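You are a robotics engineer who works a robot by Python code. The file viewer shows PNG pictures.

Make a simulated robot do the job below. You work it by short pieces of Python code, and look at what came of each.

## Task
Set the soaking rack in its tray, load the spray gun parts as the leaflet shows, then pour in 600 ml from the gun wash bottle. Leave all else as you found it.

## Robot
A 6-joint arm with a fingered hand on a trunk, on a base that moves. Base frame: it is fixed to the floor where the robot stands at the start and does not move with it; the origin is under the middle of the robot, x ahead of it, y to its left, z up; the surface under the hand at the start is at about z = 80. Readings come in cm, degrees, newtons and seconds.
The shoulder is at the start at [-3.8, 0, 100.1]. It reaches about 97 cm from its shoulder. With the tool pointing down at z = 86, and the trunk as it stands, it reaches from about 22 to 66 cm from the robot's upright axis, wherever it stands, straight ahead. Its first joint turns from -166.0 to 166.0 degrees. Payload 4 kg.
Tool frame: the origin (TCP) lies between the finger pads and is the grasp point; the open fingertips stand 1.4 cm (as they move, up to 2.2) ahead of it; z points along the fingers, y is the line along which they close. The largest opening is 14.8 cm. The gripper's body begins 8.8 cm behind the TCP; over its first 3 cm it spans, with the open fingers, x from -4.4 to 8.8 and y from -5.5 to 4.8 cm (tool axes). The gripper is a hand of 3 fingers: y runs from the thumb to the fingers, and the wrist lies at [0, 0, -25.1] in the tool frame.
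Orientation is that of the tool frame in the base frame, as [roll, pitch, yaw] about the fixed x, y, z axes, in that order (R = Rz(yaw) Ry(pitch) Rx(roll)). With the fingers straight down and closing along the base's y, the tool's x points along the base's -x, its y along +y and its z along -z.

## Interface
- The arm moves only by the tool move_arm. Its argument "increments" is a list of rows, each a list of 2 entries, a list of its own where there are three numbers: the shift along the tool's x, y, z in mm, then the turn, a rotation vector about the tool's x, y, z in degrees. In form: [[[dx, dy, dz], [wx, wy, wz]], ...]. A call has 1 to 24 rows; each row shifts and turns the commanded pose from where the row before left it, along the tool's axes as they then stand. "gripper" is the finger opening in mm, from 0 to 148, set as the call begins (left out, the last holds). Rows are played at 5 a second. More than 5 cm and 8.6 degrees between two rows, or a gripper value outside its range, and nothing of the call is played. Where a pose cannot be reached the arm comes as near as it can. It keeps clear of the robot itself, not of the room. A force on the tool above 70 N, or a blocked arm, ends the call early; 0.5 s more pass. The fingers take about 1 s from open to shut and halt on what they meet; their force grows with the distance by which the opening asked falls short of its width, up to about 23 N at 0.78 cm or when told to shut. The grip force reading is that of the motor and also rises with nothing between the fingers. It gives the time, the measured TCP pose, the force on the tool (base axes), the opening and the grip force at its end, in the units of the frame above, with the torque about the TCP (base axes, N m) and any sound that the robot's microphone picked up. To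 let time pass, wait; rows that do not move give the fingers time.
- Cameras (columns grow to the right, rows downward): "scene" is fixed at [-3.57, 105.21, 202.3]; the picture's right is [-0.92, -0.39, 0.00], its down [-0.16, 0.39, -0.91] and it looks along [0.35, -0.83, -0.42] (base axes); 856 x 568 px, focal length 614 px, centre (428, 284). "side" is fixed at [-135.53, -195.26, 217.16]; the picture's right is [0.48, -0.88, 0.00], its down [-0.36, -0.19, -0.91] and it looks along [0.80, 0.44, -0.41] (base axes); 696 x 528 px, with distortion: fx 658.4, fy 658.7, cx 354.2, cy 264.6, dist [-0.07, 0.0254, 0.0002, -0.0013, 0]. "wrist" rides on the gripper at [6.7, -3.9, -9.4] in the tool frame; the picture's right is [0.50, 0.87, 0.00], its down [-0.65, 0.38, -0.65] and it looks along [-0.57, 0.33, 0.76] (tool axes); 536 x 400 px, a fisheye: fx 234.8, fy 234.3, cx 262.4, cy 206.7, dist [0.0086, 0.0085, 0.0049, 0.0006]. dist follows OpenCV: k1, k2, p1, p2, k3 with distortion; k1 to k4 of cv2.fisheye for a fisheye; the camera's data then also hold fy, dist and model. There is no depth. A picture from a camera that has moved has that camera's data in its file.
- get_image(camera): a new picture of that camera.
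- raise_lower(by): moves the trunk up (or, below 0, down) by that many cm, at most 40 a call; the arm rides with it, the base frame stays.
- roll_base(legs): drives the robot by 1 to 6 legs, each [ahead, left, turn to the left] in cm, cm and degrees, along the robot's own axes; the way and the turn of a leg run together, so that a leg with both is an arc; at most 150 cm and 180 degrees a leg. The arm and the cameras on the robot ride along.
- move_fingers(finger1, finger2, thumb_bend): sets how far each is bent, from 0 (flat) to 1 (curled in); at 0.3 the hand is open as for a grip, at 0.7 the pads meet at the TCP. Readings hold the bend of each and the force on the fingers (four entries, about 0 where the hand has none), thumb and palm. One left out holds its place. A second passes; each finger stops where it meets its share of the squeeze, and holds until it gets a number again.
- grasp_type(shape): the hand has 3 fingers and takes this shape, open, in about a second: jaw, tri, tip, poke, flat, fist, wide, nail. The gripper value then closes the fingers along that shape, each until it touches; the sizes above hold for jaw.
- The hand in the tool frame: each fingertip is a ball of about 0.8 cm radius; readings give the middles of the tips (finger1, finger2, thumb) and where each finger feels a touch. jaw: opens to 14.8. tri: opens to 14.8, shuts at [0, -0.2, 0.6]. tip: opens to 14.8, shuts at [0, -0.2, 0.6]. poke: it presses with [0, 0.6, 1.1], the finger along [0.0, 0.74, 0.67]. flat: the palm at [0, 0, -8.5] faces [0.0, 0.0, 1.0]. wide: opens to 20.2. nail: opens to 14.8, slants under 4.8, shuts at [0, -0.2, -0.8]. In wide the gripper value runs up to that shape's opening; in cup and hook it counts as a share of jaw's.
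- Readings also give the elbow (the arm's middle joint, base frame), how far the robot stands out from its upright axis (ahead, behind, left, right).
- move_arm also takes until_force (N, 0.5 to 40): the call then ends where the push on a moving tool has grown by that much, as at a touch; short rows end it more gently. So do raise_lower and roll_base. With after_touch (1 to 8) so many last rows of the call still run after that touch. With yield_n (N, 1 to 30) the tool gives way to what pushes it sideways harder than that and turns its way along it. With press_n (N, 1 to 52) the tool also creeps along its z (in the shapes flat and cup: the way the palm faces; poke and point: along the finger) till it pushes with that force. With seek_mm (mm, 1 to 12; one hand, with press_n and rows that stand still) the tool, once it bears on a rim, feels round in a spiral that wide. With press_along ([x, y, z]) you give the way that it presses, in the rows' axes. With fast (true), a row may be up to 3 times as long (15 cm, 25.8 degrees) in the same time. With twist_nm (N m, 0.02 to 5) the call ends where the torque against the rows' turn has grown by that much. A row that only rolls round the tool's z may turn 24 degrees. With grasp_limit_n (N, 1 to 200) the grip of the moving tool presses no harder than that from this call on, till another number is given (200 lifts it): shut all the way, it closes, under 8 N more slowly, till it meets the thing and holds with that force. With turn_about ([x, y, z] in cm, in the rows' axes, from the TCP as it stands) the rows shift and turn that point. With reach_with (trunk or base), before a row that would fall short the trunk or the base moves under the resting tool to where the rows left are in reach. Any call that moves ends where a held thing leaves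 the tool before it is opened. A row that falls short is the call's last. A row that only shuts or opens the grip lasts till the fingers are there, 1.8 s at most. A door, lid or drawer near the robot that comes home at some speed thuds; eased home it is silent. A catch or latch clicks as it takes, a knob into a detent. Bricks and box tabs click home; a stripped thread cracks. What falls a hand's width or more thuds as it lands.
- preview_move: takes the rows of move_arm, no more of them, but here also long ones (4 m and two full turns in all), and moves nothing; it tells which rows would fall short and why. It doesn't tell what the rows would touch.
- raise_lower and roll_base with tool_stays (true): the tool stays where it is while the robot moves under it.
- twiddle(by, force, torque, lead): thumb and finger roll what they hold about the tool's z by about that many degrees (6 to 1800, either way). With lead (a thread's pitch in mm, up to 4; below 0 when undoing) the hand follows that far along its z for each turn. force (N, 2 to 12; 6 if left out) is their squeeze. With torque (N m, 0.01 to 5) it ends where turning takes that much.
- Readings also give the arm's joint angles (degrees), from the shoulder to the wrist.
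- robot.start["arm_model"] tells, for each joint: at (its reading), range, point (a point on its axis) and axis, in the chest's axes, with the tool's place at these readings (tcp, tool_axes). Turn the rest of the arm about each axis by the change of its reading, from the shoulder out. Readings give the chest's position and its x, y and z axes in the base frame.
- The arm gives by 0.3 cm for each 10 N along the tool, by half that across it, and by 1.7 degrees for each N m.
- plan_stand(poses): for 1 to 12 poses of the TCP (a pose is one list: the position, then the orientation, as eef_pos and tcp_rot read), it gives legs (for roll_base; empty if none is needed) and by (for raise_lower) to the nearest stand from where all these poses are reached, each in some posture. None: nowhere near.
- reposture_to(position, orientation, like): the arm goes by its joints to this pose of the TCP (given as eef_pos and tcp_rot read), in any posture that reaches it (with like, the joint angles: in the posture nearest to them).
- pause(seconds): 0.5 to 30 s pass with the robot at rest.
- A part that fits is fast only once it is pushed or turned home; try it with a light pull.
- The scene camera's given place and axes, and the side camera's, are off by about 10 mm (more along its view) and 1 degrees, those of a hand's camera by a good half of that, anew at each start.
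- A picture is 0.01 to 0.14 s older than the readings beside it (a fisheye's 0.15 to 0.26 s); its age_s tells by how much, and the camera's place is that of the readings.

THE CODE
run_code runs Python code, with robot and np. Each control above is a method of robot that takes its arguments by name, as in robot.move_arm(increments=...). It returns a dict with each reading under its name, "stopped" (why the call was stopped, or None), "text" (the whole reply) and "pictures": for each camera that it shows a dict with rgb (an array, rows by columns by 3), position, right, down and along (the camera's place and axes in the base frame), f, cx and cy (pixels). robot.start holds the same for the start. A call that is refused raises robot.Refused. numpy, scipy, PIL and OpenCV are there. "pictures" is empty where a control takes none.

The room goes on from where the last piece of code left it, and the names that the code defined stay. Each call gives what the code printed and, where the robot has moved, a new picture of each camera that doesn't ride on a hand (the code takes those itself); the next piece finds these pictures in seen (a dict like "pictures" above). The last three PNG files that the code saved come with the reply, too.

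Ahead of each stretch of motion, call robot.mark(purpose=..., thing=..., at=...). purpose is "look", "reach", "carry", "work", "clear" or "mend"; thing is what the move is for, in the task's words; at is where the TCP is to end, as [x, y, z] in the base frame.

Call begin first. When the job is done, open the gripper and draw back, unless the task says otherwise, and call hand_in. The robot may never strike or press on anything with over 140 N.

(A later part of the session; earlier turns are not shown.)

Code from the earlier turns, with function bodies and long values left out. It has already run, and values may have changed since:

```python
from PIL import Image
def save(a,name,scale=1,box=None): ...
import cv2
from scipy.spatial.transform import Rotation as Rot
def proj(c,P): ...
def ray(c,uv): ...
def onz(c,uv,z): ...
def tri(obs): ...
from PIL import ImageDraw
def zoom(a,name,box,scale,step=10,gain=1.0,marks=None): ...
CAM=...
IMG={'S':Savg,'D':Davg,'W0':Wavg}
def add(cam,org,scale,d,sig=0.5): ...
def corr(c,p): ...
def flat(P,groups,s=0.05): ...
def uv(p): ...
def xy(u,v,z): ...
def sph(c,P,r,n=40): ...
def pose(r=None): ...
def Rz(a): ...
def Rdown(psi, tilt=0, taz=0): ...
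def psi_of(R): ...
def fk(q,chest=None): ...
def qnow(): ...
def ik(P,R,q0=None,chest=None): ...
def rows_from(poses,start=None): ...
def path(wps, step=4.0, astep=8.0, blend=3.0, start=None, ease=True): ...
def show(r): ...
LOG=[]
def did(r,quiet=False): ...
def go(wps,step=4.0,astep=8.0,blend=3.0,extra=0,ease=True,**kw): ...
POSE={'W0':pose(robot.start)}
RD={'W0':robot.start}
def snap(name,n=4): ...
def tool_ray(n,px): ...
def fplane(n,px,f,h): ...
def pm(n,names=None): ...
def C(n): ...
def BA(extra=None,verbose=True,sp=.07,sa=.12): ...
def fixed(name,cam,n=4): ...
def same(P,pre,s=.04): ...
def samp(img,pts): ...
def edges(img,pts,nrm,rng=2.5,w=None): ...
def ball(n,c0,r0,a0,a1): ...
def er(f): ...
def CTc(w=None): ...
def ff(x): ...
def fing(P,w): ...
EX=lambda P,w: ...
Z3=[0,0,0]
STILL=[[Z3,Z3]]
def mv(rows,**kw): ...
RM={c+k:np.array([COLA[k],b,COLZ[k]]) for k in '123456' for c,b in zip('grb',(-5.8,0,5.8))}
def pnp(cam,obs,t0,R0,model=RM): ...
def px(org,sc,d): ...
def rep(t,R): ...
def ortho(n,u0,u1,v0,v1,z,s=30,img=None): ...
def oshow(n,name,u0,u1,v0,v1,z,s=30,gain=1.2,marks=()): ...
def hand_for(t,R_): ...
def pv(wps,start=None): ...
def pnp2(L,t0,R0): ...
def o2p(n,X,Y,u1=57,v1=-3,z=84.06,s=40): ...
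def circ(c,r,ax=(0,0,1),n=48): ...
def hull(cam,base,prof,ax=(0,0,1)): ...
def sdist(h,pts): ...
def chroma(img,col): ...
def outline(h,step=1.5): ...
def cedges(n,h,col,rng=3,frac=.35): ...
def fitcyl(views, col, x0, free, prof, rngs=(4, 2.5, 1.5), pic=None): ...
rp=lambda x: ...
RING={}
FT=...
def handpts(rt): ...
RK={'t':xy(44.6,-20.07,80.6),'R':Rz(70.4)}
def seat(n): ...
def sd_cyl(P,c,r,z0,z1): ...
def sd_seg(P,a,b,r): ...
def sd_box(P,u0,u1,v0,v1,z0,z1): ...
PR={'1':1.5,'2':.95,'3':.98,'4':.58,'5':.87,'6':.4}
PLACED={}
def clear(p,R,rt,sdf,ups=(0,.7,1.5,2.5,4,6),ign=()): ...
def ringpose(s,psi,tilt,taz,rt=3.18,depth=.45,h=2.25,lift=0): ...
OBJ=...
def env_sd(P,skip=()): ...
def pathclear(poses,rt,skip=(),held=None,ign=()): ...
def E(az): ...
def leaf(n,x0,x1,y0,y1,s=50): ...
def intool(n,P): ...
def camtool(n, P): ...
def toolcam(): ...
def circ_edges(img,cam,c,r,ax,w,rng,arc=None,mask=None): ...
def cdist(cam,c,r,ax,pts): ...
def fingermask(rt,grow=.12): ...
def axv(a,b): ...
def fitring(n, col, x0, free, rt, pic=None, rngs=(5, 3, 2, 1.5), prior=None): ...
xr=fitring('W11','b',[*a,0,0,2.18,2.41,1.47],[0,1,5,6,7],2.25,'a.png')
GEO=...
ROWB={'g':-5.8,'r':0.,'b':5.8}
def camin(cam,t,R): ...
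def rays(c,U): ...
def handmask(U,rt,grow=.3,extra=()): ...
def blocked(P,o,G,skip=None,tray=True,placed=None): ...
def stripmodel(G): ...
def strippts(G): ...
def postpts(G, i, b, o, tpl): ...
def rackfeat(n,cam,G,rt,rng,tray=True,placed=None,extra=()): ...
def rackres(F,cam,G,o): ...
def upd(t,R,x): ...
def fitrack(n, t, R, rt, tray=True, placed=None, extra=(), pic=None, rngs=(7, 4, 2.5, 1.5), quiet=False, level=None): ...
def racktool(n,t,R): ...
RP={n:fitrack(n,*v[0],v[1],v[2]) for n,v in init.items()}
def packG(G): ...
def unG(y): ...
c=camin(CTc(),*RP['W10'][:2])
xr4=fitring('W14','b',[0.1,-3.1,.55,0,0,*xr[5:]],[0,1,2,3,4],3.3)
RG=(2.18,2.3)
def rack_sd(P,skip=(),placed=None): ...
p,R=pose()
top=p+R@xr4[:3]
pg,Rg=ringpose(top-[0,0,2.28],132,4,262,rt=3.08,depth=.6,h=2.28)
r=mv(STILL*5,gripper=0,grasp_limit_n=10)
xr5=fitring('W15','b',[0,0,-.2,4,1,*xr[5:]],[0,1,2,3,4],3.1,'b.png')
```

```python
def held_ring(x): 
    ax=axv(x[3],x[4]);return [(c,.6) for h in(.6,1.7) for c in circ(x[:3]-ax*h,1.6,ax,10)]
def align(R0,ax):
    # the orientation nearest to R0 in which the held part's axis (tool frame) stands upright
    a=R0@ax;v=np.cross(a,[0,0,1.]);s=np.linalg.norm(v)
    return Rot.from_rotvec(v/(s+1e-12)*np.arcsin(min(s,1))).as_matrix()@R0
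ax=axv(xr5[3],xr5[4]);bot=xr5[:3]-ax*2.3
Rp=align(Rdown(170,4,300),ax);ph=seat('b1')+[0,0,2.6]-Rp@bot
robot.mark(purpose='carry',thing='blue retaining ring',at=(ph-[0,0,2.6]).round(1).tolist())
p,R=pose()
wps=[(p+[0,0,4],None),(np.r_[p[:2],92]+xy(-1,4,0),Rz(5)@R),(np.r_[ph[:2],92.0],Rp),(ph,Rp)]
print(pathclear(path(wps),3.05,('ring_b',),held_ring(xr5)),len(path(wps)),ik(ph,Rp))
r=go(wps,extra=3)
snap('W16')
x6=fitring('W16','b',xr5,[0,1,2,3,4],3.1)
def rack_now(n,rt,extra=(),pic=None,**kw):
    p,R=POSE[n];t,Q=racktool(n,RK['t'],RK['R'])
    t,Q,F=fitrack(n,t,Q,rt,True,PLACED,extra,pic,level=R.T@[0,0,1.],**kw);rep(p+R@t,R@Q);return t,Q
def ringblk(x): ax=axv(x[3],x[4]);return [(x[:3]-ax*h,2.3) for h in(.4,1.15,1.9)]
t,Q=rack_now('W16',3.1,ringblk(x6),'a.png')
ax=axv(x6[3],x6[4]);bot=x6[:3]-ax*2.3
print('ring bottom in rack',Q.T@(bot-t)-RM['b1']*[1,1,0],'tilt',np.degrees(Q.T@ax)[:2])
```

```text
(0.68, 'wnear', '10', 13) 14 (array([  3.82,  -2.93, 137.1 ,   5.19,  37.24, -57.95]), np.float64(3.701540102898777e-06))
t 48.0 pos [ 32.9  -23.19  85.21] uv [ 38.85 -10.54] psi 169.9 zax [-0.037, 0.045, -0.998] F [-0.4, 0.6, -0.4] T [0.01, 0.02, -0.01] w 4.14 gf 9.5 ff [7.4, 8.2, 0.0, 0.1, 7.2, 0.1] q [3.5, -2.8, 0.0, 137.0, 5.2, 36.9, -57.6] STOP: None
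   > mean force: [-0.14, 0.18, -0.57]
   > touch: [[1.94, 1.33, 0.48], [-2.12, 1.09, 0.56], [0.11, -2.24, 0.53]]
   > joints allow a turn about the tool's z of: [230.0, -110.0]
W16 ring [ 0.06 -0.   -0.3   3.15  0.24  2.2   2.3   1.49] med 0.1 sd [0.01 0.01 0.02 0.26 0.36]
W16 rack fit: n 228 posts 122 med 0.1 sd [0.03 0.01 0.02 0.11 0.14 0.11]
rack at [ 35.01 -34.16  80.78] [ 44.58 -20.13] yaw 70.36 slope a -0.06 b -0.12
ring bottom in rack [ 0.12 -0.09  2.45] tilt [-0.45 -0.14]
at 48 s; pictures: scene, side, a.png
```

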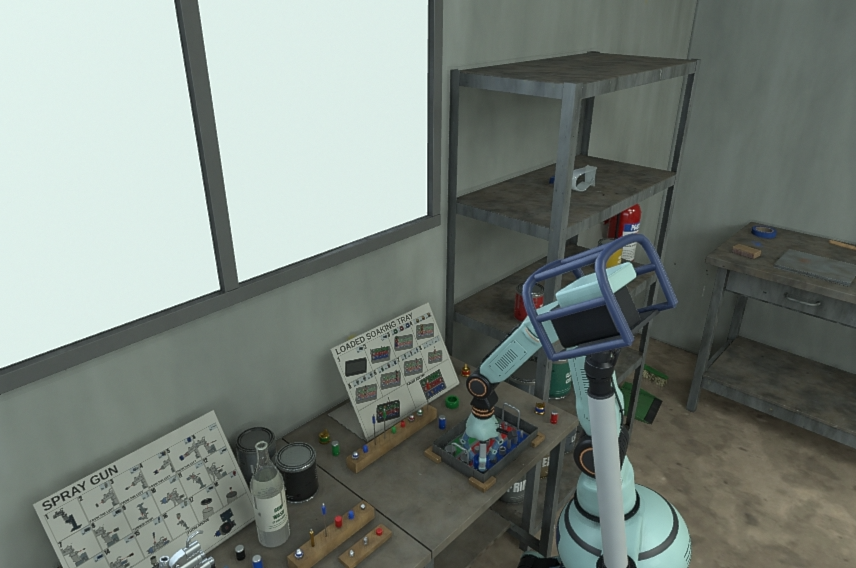

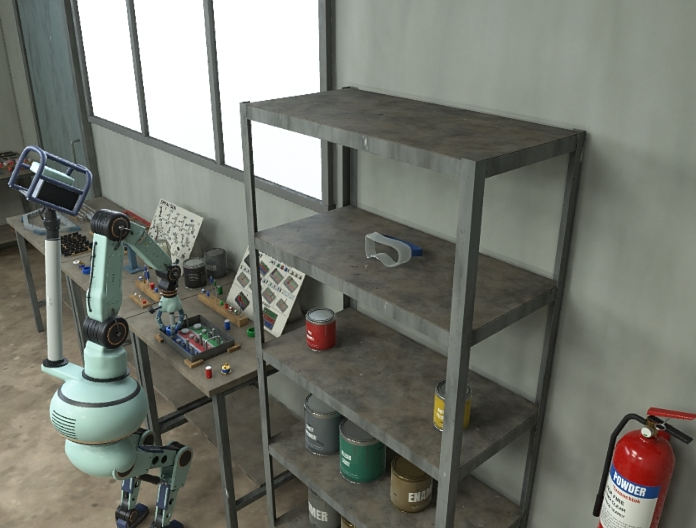

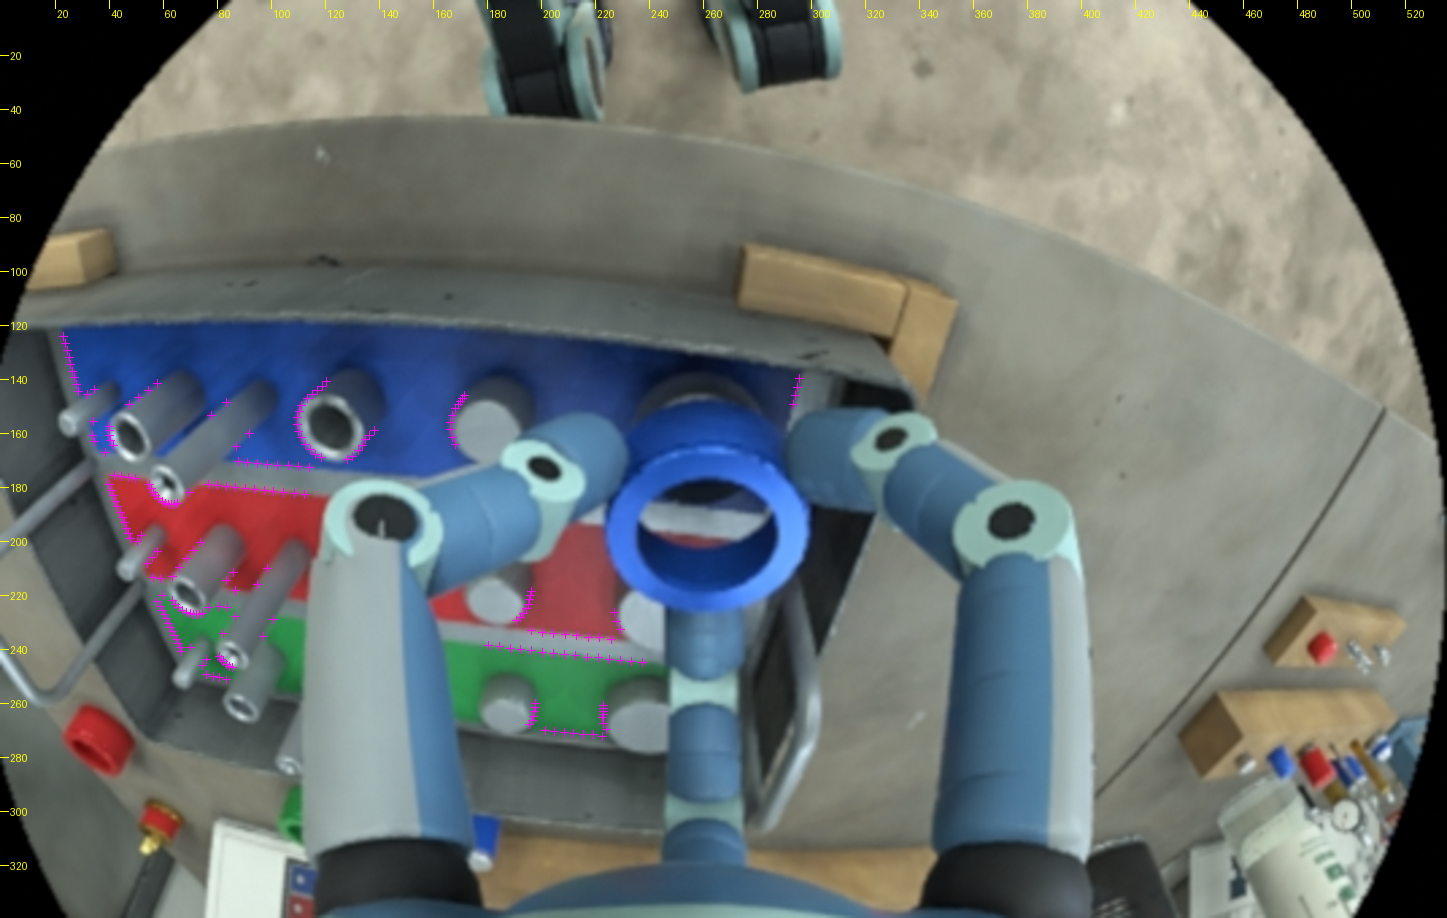

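```python
def lower(Q,e,over=.2,first=.6,stp=.45,F=4,**kw):
    # e: the part's offset from its seat in rack axes; Q: rack axes in the tool frame
    rows=[[(10*Q@np.array([-e[0],-e[1],-first])).tolist(),Z3]];rest=e[2]-first+over;n=int(np.ceil(rest/stp))
    rows+=[[(10*Q@np.array([0,0,-rest/n])).tolist(),Z3]]*n
    p0=pose()[0];r=mv(rows,until_force=F,**kw);print('went down',(p0-pose()[0])[2].round(2),'of',e[2].round(2));return r
e=Q.T@(bot-t)-RM['b1']*[1,1,0]
r=lower(Q,e)
```

```text
t 49.5 pos [ 32.81 -23.33  83.98] uv [ 38.81 -10.7 ] psi 169.9 zax [-0.037, 0.045, -0.998] F [-0.4, -0.3, 0.2] T [0.05, 0.02, 0.01] w 4.14 gf 10.9 ff [9.3, 8.2, 0.1, 0.0, 7.5, 0.0] q [3.7, -1.2, 0.0, 137.8, 5.7, 34.6, -58.3] STOP: stopped in row 5: the force on the tool changed by as much as was asked; the commanded pose now lies on the row's line, as far along as the tool got
   > touch: [[1.84, 1.25, 0.54], [-2.16, 1.09, 0.62], [0.11, -2.2, 0.56]]
   > joints allow a turn about the tool's z of: [230.0, -110.0]
   > stopped in row 5: the force on the tool changed by as much as was asked; the commanded pose now lies on the row's line, as far along as the tool got
went down 1.23 of 2.45
at 49 s; pictures: scene, side
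```

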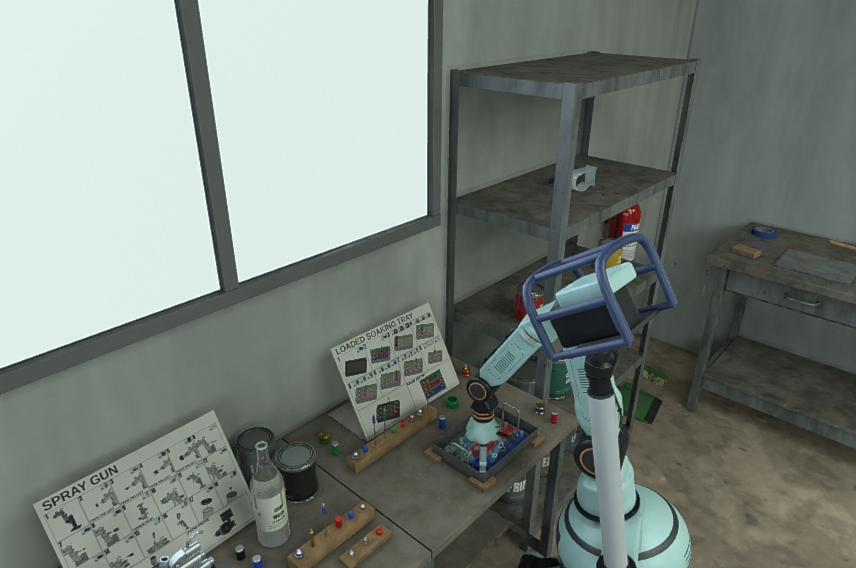

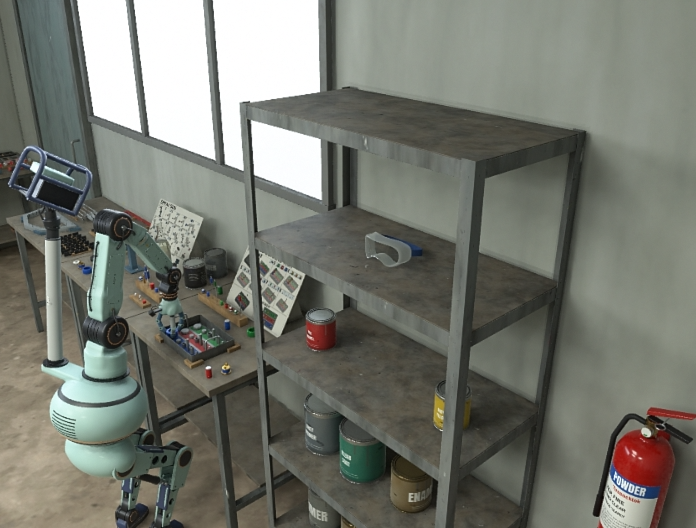

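```python
snap('W17')
x7=fitring('W17','b',x6,[0,1,2,3,4],3.1)
t,Q=rack_now('W17',3.1,ringblk(x7))
ax=axv(x7[3],x7[4]);bot=x7[:3]-ax*2.3
print('ring bottom in rack',Q.T@(bot-t)-RM['b1']*[1,1,0],'tilt',np.degrees(Q.T@ax)[:2])
k=CTc();mk=np.r_[proj(k,circ(t+Q@(RM['b1']*[1,1,0]),1.78,Q[:,2],40)),proj(k,circ(t+Q@RM['r2'],1.03,Q[:,2],20)),proj(k,circ(t+Q@RM['b2'],1.03,Q[:,2],20))]
zoom(IMG['W17'],'a.png',(160,120,360,260),7,marks=mk,gain=1.5)
k15=CTc();P=[]
for q in [(320,535),(400,572),(480,585),(560,572),(640,528)]:
    a_=axv(xr5[3],xr5[4]);b_=xr5[:3]-a_*2.3;d=ray(k15,(200+q[0]/8-.5-0,129+q[1]/8-.5));P.append(k15['position']+d*((b_-k15['position'])@a_)/(d@a_)-b_)
print(np.linalg.norm(P,axis=1))
```

```text
W17 ring [-0.03  0.03 -0.2   3.84 -0.31  2.2   2.3   1.49] med 0.1 sd [0.02 0.01 0.03 0.5  0.46]
W17 rack fit: n 209 posts 114 med 0.1 sd [0.03 0.01 0.02 0.11 0.15 0.12]
rack at [ 35.02 -34.26  80.79] [ 44.62 -20.21] yaw 70.32 slope a -0.19 b -0.17
ring bottom in rack [ 0.05 -0.12  1.14] tilt [-0.85  0.66]
[1.94 1.91 1.92 1.91 1.89]
at 49 s; pictures: a.png
```

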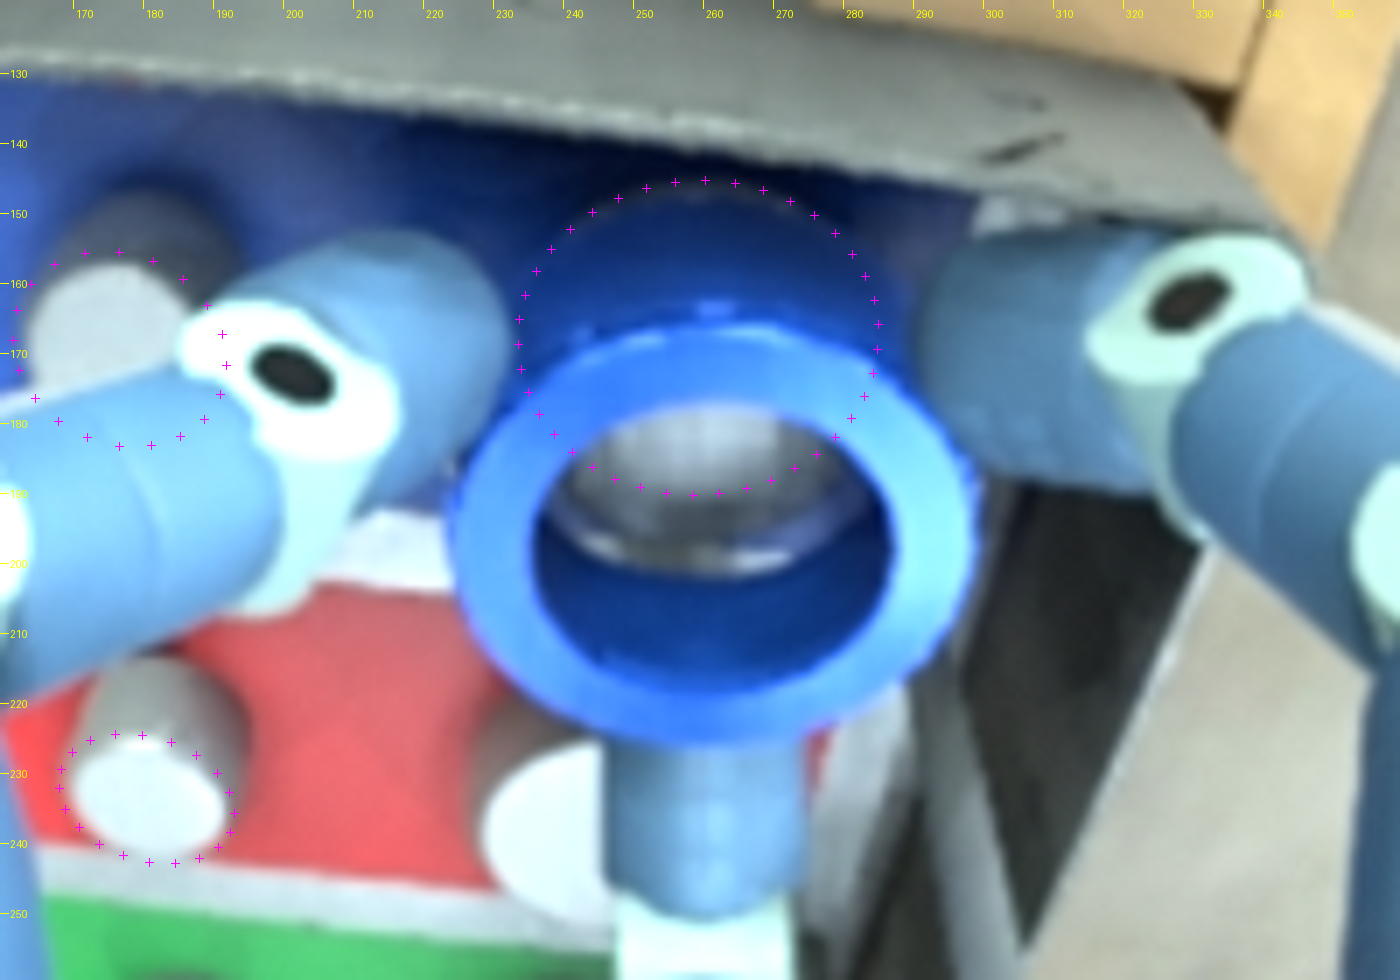

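```python
robot.mark(purpose='work',thing='blue retaining ring',at=(pose()[0]-[0,0,1.15]).round(1).tolist())
p0=pose()[0]
r=mv(STILL*3,press_n=9,seek_mm=2,press_along=(-Q[:,2]).round(4).tolist())
print(p0-pose()[0])
snap('W18')
x7=fitring('W18','b',x6,[0,1,2,3,4],3.1)
t,Q=rack_now('W18',3.1,ringblk(x7))
ax=axv(x7[3],x7[4]);bot=x7[:3]-ax*2.3
print('ring bottom in rack',Q.T@(bot-t)-RM['b1']*[1,1,0],'tilt',np.degrees(Q.T@ax)[:2])
zoom(IMG['W18'],'a.png',(160,120,360,260),7,gain=1.5)
```

```text
t 53.9 pos [ 32.8  -23.45  83.09] uv [ 38.84 -10.82] psi 170.3 zax [-0.089, 0.158, -0.983] F [0.3, -1.1, 1.8] T [0.01, -0.07, 0.02] w 4.2 gf 9.7 ff [9.1, 9.5, 0.0, 0.1, 8.6, 0.1] q [8.8, 2.5, 0.0, 135.7, 16.1, 38.2, -71.8] STOP: stopped in row 3: it sank and bears again, or is held from two sides; the commanded pose is now the measured one
   > mean force: [-0.1, -1.57, 4.38]
   > touch: [[1.96, 1.13, 0.46], [-2.04, 1.12, 0.43], [0.09, -2.15, 0.59]]
   > joints allow a turn about the tool's z of: [240.0, -100.0]
   > the tool went since the first touch: [-0.05, -0.09, -0.79]
   > stopped in row 3: it sank and bears again, or is held from two sides; the commanded pose is now the measured one
[0.01 0.12 0.89]
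W18 ring [ 0.05  0.1  -0.19  7.92  0.9   2.2   2.3   1.49] med 0.1 sd [0.03 0.03 0.03 0.67 0.77]
W18 rack fit: n 209 posts 105 med 0.1 sd [0.03 0.01 0.02 0.1  0.13 0.12]
rack at [ 35.04 -34.18  80.68] [ 44.62 -20.13] yaw 70.24 slope a 0.09 b 0.20
ring bottom in rack [ 0.02 -0.05  0.28] tilt [-3.16 -0.6 ]
at 54 s; pictures: scene, side, a.png
```

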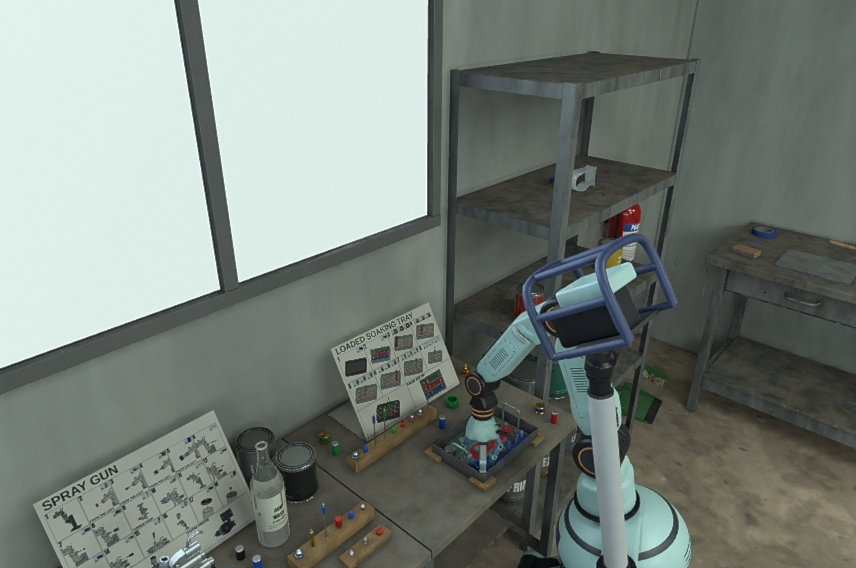

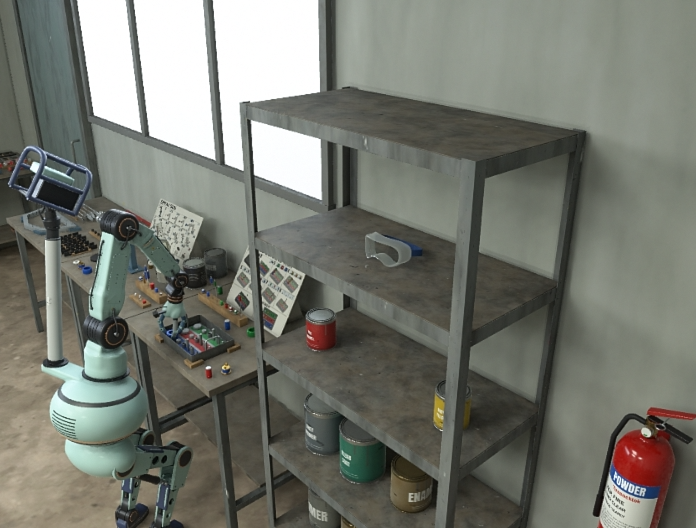

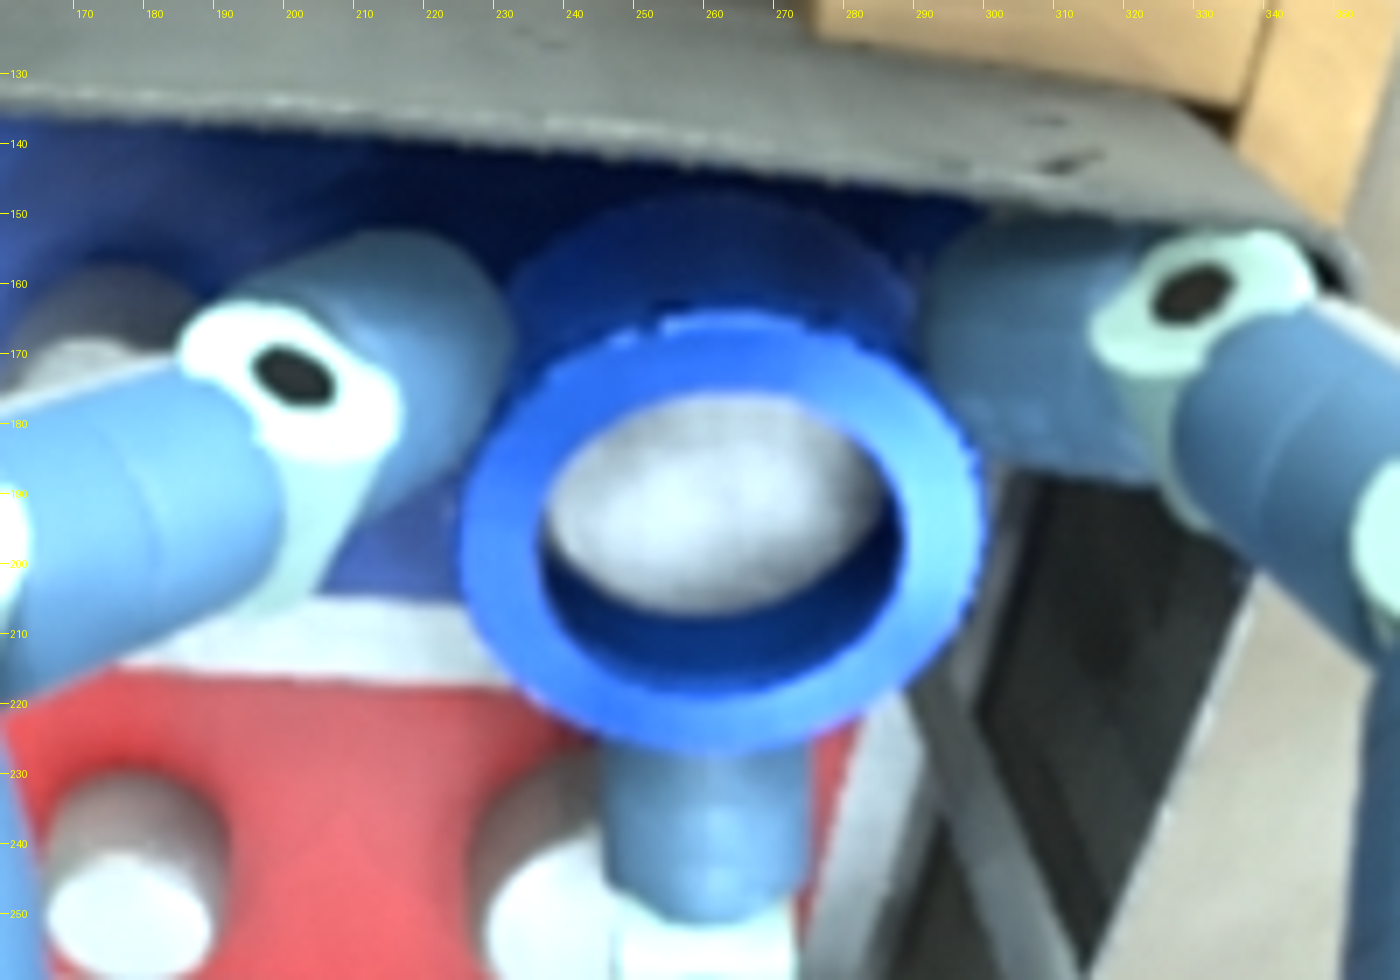

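```python
robot.mark(purpose='clear',thing='blue retaining ring',at=(pose()[0]+[0,0,5.5]).round(1).tolist())
r=mv(STILL,gripper=48)
p,R=pose()
r=go([(p+[0,0,2.0],None),(p+[0,0,5.5],Rdown(170,4,300))],step=2,astep=4,blend=.5,extra=3)
snap('W19');PLACED['b1']=(2.2,2.3)
t,Q=rack_now('W19',3.45)
up=Q[:,2];g0=[*(t+Q@(RM['b1']*[1,1,0]+[0,0,2.3])),*np.degrees(np.arctan(up[:2]/-up[2])),*xr[5:]]
x7=fitring('W19','b',g0,[0,1,2,3,4],3.45,'b.png',rngs=(3,2,1.5))
ax=axv(x7[3],x7[4]);print('ring bottom in rack',Q.T@(x7[:3]-ax*2.3-t)-RM['b1']*[1,1,0],'tilt',np.degrees(Q.T@ax)[:2])
```

```text
t 55.0 pos [ 32.81 -23.48  83.04] uv [ 38.86 -10.84] psi 170.1 zax [-0.088, 0.16, -0.983] F [0.7, -2.5, 1.0] T [0.06, 0.03, 0.02] w 4.56 gf 0.0 ff [3.5, 0.4, 0.0, 0.0, 0.3, 0.0] q [8.9, 2.6, 0.0, 135.7, 16.2, 38.2, -72.0] STOP: None
   > mean force: [0.27, -1.41, 1.74]
   > touch: [[4.19, 2.83, -0.58], [-3.48, 1.75, 0.48], -]
   > joints allow a turn about the tool's z of: [240.0, -100.0]
t 56.6 pos [ 32.79 -23.39  88.46] uv [ 38.81 -10.76] psi 170.1 zax [-0.034, 0.058, -0.998] F [-0.4, -0.1, 0.3] T [-0.02, 0.02, -0.03] w 4.8 gf 0.0 ff [0.0, 0.0, 0.0, 0.0, 0.1, 0.1] q [4.7, -7.5, 0.0, 135.3, 5.9, 43.2, -59.1] STOP: None
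   > mean force: [-0.05, 0.09, 0.02]
   > joints allow a turn about the tool's z of: [230.0, -110.0]
W19 rack fit: n 291 posts 133 med 0.1 sd [0.02 0.01 0.02 0.12 0.15 0.1 ]
rack at [ 35.04 -34.12  80.72] [ 44.59 -20.08] yaw 70.31 slope a -0.13 b 0.03
W19 ring [-0.25 -0.06  5.38  7.47 -0.43  2.2   2.3   1.49] med 0.11 sd [0.03 0.02 0.05 1.24 1.23]
ring bottom in rack [-0.09 -0.18  0.07] tilt [-0.4   4.26]
at 57 s; pictures: scene, side, b.png
```

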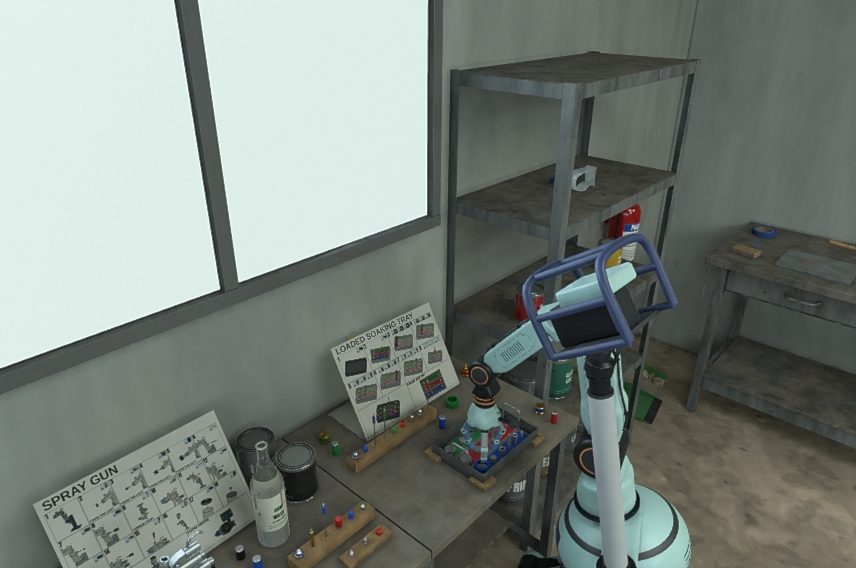

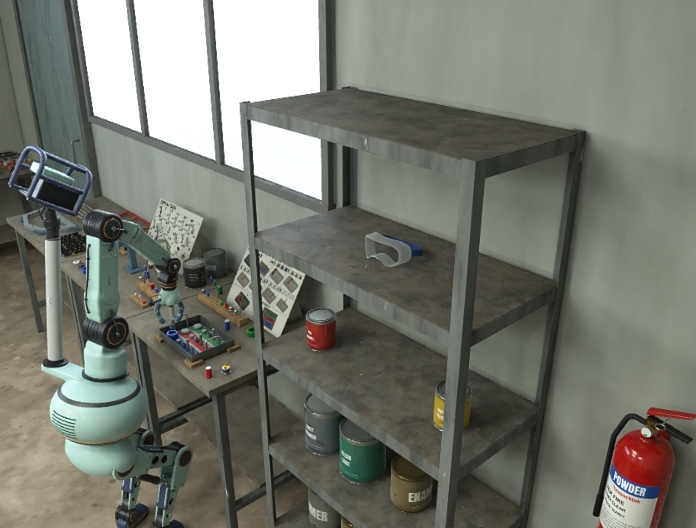

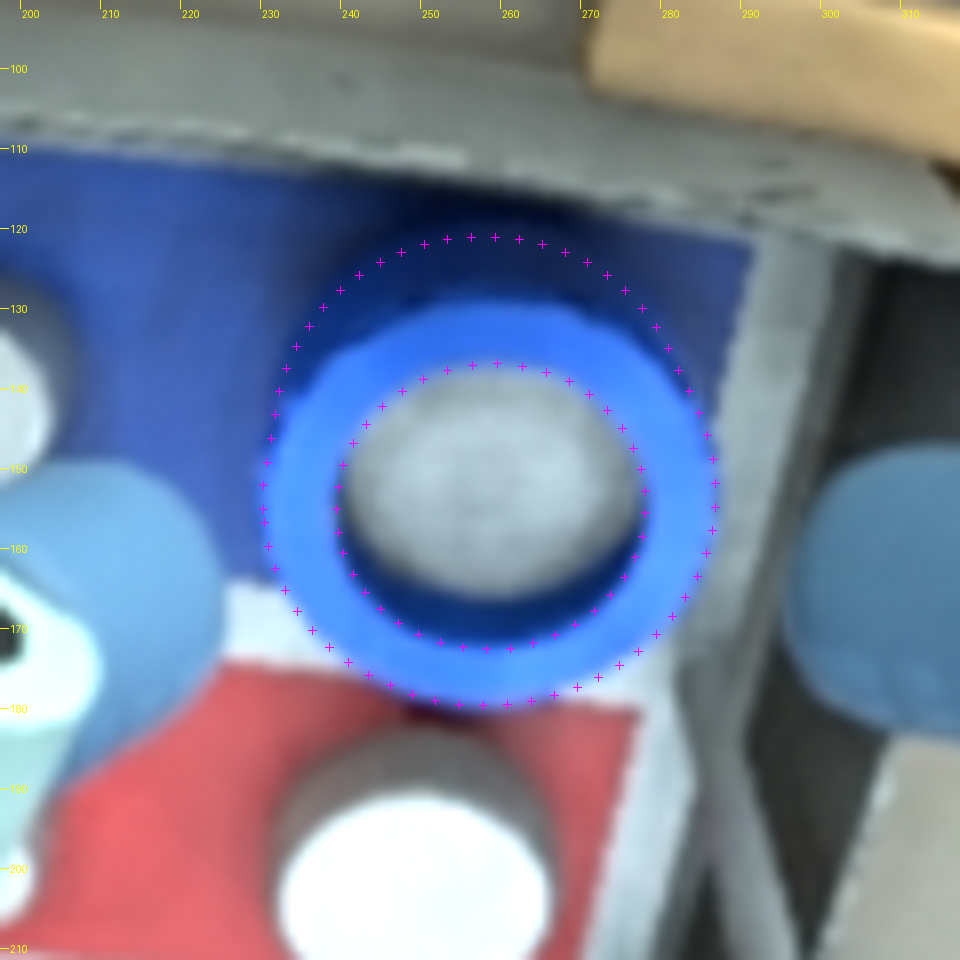

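```python
l=LOG[-2];p,R=pose(l);print(l['clock'],uv(p+R@[4.19,2.83,-.58]),uv(p+R@[-3.48,1.75,.48]),l['fingertips'])
c=camin(CTc(),t,Q);rw=RK['t'];p,R=POSE['W19']
def rack2uv(P): return uv(RK['t']+RK['R']@P)
oshowimg=None
def rortho(n,t,Q,a0,a1,b0,b1,z,s=40,name='a.png',gain=1.4,marks=()):
    A,B=np.meshgrid(np.arange(a1,a0,-1/s),np.arange(b0,b1,1/s));P=np.stack([A,B,0*A+z],-1)
    q=proj(camin(CTc(),t,Q),P.reshape(-1,3)).reshape(*A.shape,2).astype(np.float32)
    im=Image.fromarray(np.clip(cv2.remap(IMG[n].astype(np.float32),q[...,0],q[...,1],cv2.INTER_CUBIC)*gain,0,255).astype(np.uint8));d=ImageDraw.Draw(im)
    for a in range(int(np.ceil(a0)),int(a1)+1): X=(a1-a)*s;d.line([(X,0),(X,8)],fill='yellow');d.text((X-5,10),str(a),fill='yellow')
    for b in range(int(np.ceil(b0)),int(b1)+1): Y=(b-b0)*s;d.line([(0,Y),(8,Y)],fill='yellow');d.text((10,Y-5),str(b),fill='yellow')
    for a,b in marks: X=(a1-a)*s;Y=(b-b0)*s;d.line([(X-4,Y),(X+4,Y)],fill='magenta');d.line([(X,Y-4),(X,Y+4)],fill='magenta')
    im.save(name)
mk=[(RK['R'].T@(xy(u,v,0)-RK['t']))[:2] for u in np.arange(35.2,54,2.08) for v in (-6.7,)]+[(RK['R'].T@(xy(u,v,0)-RK['t']))[:2] for u in (35.2,53.95) for v in np.arange(-6.7,-25,-2)]
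rortho('W19',t,Q,-3,16,-11,11,3.42,50,marks=mk)
```

```text
55.0 [36.06 -6.86 84.51] [ 42.63 -10.32  82.09] [[2.61, 1.41, 0.63], [-2.76, 1.53, 0.52], [0.0, -3.0, 0.59]]
at 57 s; pictures: a.png
```

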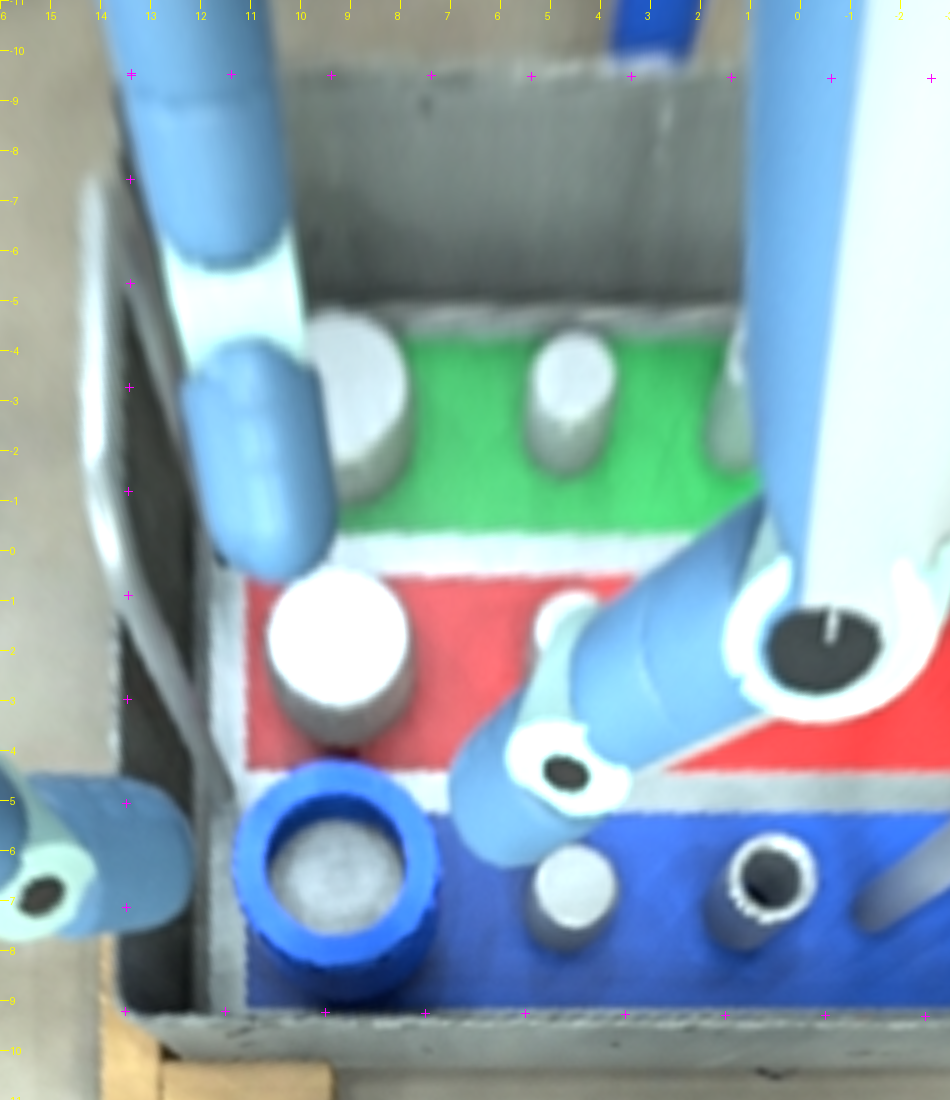

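```python
_hp=handpts
def handcol(rt,back=.3):
    H,rad,lab=_hp(rt);H=list(H);rad=list(rad);lab=list(lab);rt=np.broadcast_to(rt,3);Z=np.array([0,0,1.])
    for f,r_ in zip('12t',rt):
        j=[np.interp(r_,FT[:,0],FT[:,k]) for k in range(1,5)];e=er(f);a=e*r_+Z*.6;b=e*j[0]+Z*j[1];d=(b-a)/np.linalg.norm(b-a);o=np.cross(np.cross(d,e),d);o/=np.linalg.norm(o)
        for s in(0,.25,.5,.75,1): H.append(a+s*(b-a)+o*(back+.25));rad.append(.8);lab.append(f+'back')
        H.append(a-.45*d);rad.append(.85);lab.append(f+'tip')
    return np.array(H),np.array(rad),lab
def clear(p,R,rt,sdf,ups=(0,.7,1.5,2.5,4,6),ign=(),back=.3):
    H,rad,lab=handcol(rt,back);W=p+H@R.T;W=np.concatenate([W+[0,0,u] for u in ups]);rad=np.tile(rad,len(ups))
    D=sdf(W);best=(99,)
    for k,d in D.items():
        if k in ign: continue
        d=d-rad;i=d.argmin()
        if d[i]<best[0]: best=(round(float(d[i]),2),k,lab[i%len(lab)])
    return best
sdf=lambda W:rack_sd(W,('b1',))
for nm,l,rt_,dz in [('W17',RD['W17'],3.0,-.3),('W18',RD['W18'],3.0,-.05),('release',LOG[-2],3.22,-.05)]:
    p,R=pose(l);print(nm,[clear(p+[0,0,dz],R,rt_,sdf,ups=(0,),ign=('plate','r1'),back=b) for b in(0,.3,.5)])
for name,placed in [('g1',{'b1':RG}),('r1',{'g1':RG,'b1':RG})]:
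    sdf=lambda W:rack_sd(W,(name,),placed);s=seat(name)
    for tilt in (4,7,10):
      for lift in (.1,.5):
        best=[]
        for psi_ in range(60,100,2):
            for taz in range(150,300,15):
                p,R=ringpose(s,psi_,tilt,taz,rt=3.0,depth=.3,h=2.3,lift=lift)
                best.append((clear(p,R,3.0,sdf,ups=(0,1,2,3.5),ign=('plate',)),psi_,taz))
        print(name,tilt,lift,max(best),'lowest tip over bench',round((ringpose(np.zeros(3),*max(best)[1:2],tilt,max(best)[2],rt=3.0,depth=.3,h=2.3)[0][2]+(np.array([er(f)*3.3+[0,0,.6] for f in '12t'])@Rdown(max(best)[1],tilt,max(best)[2]).T)[:,2].min()-1.26),2))
```

```text
W17 [(0.34, 'wleft', '10'), (0.15, 'wleft', '1back'), (0.0, 'wleft', '1back')]
W18 [(0.48, 'wleft', '10'), (0.3, 'wleft', '1back'), (0.14, 'wleft', '1back')]
release [(0.37, 'wleft', '10'), (0.19, 'wleft', '1back'), (0.04, 'wleft', '1back')]
g1 4 0.1 ((0.06, 'wleft', '1back'), 86, 180) lowest tip over bench 0.36
g1 4 0.5 ((0.18, 'wfar', '1back'), 86, 195) lowest tip over bench 0.38
g1 7 0.1 ((0.1, 'wfar', '1back'), 88, 240) lowest tip over bench 0.07
g1 7 0.5 ((0.24, 'wleft', '1back'), 86, 180) lowest tip over bench 0.08
g1 10 0.1 ((0.11, 'wleft', '1back'), 90, 255) lowest tip over bench -0.18
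g1 10 0.5 ((0.26, 'wfar', '1back'), 88, 240) lowest tip over bench -0.21
r1 4 0.1 ((-0.22, 'h1', 't1'), 70, 240) lowest tip over bench 0.38
r1 4 0.5 ((-0.22, 'h1', 't1'), 70, 240) lowest tip over bench 0.38
r1 7 0.1 ((-0.11, 'h1', 't1'), 70, 240) lowest tip over bench 0.11
r1 7 0.5 ((-0.11, 'h1', 't1'), 70, 240) lowest tip over bench 0.11
r1 10 0.1 ((-0.12, 'r2', '2back'), 72, 255) lowest tip over bench -0.12
r1 10 0.5 ((0.01, 'h1', 't1'), 70, 240) lowest tip over bench -0.16
at 57 s; pictures: none, as the robot has not moved
```

```python
del OBJ['ring_b']
def upax(R): u=R.T@[0,0,1.];return np.degrees(np.arctan(u[:2]/-u[2]))
def travel(dst,Rd,zs=91.5,rise=None,mid=None):
    p,R=pose();dst=np.array(dst,float);d=(dst-p)*[1,1,0];L=np.linalg.norm(d);d=d/max(L,1e-6);rv=Rot.from_matrix(Rd@R.T).as_rotvec() if mid is None else None
    w=[]
    if rise: w.append((p+[0,0,rise],R))
    Ra=Rot.from_rotvec(rv*.1).as_matrix()@R
    if zs>p[2]+(rise or 0)+.5: w.append((np.r_[p[:2],zs]+d*min(3,L/4),Ra))
    if zs>dst[2]+.5: w.append((np.r_[dst[:2],zs]-d*min(1.5,L/6),Rot.from_rotvec(rv*.95).as_matrix()@R))
    return w+[(dst,Rd)]
def drive(wps,rt,skip=(),held=None,need=.25,ign=(),**kw):
    ps=path(wps,kw.get('step',4.),kw.get('astep',8.),kw.get('blend',3.));c=pathclear(ps,rt,skip,held,ign);print('clearance',c,'rows',len(ps))
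    if c[0]<need: raise RuntimeError('too tight')
    pvw=robot.preview_move(increments=rows_from(ps)[:24])['text'].split('\n')[0]
    if 'every row' not in pvw: raise RuntimeError(pvw)
    return go(wps,**kw)
def pick_ring(col,psi,tilt,taz,name):
    base=np.r_[RING[col][:2],80.1];pg,Rg=ringpose(base,psi,tilt,taz,rt=3.0,depth=.35,h=2.3);want=Rg.T@(base+[0,0,2.3]-pg)
    robot.mark(purpose='reach',thing=name,at=pg.round(1).tolist())
    drive(travel(pg+[0,0,3.0],Rg,90.5),3.95,gripper=58,extra=3)
    n='W%d'%len(CAM);snap(n);p,R=pose()
    x=fitring(n,col,[*camtool(n,base+[0,0,2.3]),*upax(R),*xr[5:]],[0,1,2],3.95,'b.png',rngs=(8,5,3,2,1.5));print('top at',p+R@x[:3],'want',want)
    return x,want
def descend(x,want,F=3):
    p,R=pose();d=x[:3]-want;dn=R.T@[0,0,-1.];h=d@dn;lat=d-h*dn
    return mv([[(10*(lat+dn*h*.4)).tolist(),Z3],[(10*dn*h*.38).tolist(),Z3],[(10*dn*h*.22).tolist(),Z3]],until_force=F)
x,want=pick_ring('g',180,6,169,'green retaining ring')
```

```text
clearance (1.51, 'ring_g', '1tip', 9) rows 10
t 59.3 pos [ 51.28 -49.31  85.28] uv [ 65.05 -28.8 ] psi 179.9 zax [0.097, -0.02, -0.995] F [-0.9, 0.4, -0.3] T [0.03, 0.0, -0.01] w 5.87 gf 0.0 ff [0.0, 0.0, 0.0, 0.1, 0.0, 0.0] q [30.9, 24.8, 0.0, 93.8, 10.5, 46.8, -96.9] STOP: None
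   > mean force: [0.7, -0.25, -0.4]
   > joints allow a turn about the tool's z of: [270.0, -70.0]
W28 ring [ 0.23 -0.25  2.84 -5.4   1.8   2.2   2.3   1.49] med 0.1 sd [0.01 0.01 0.02]
top at [ 51.23 -49.47  82.42] want [-0.07  0.02 -0.05]
at 59 s; pictures: scene, side, b.png
```

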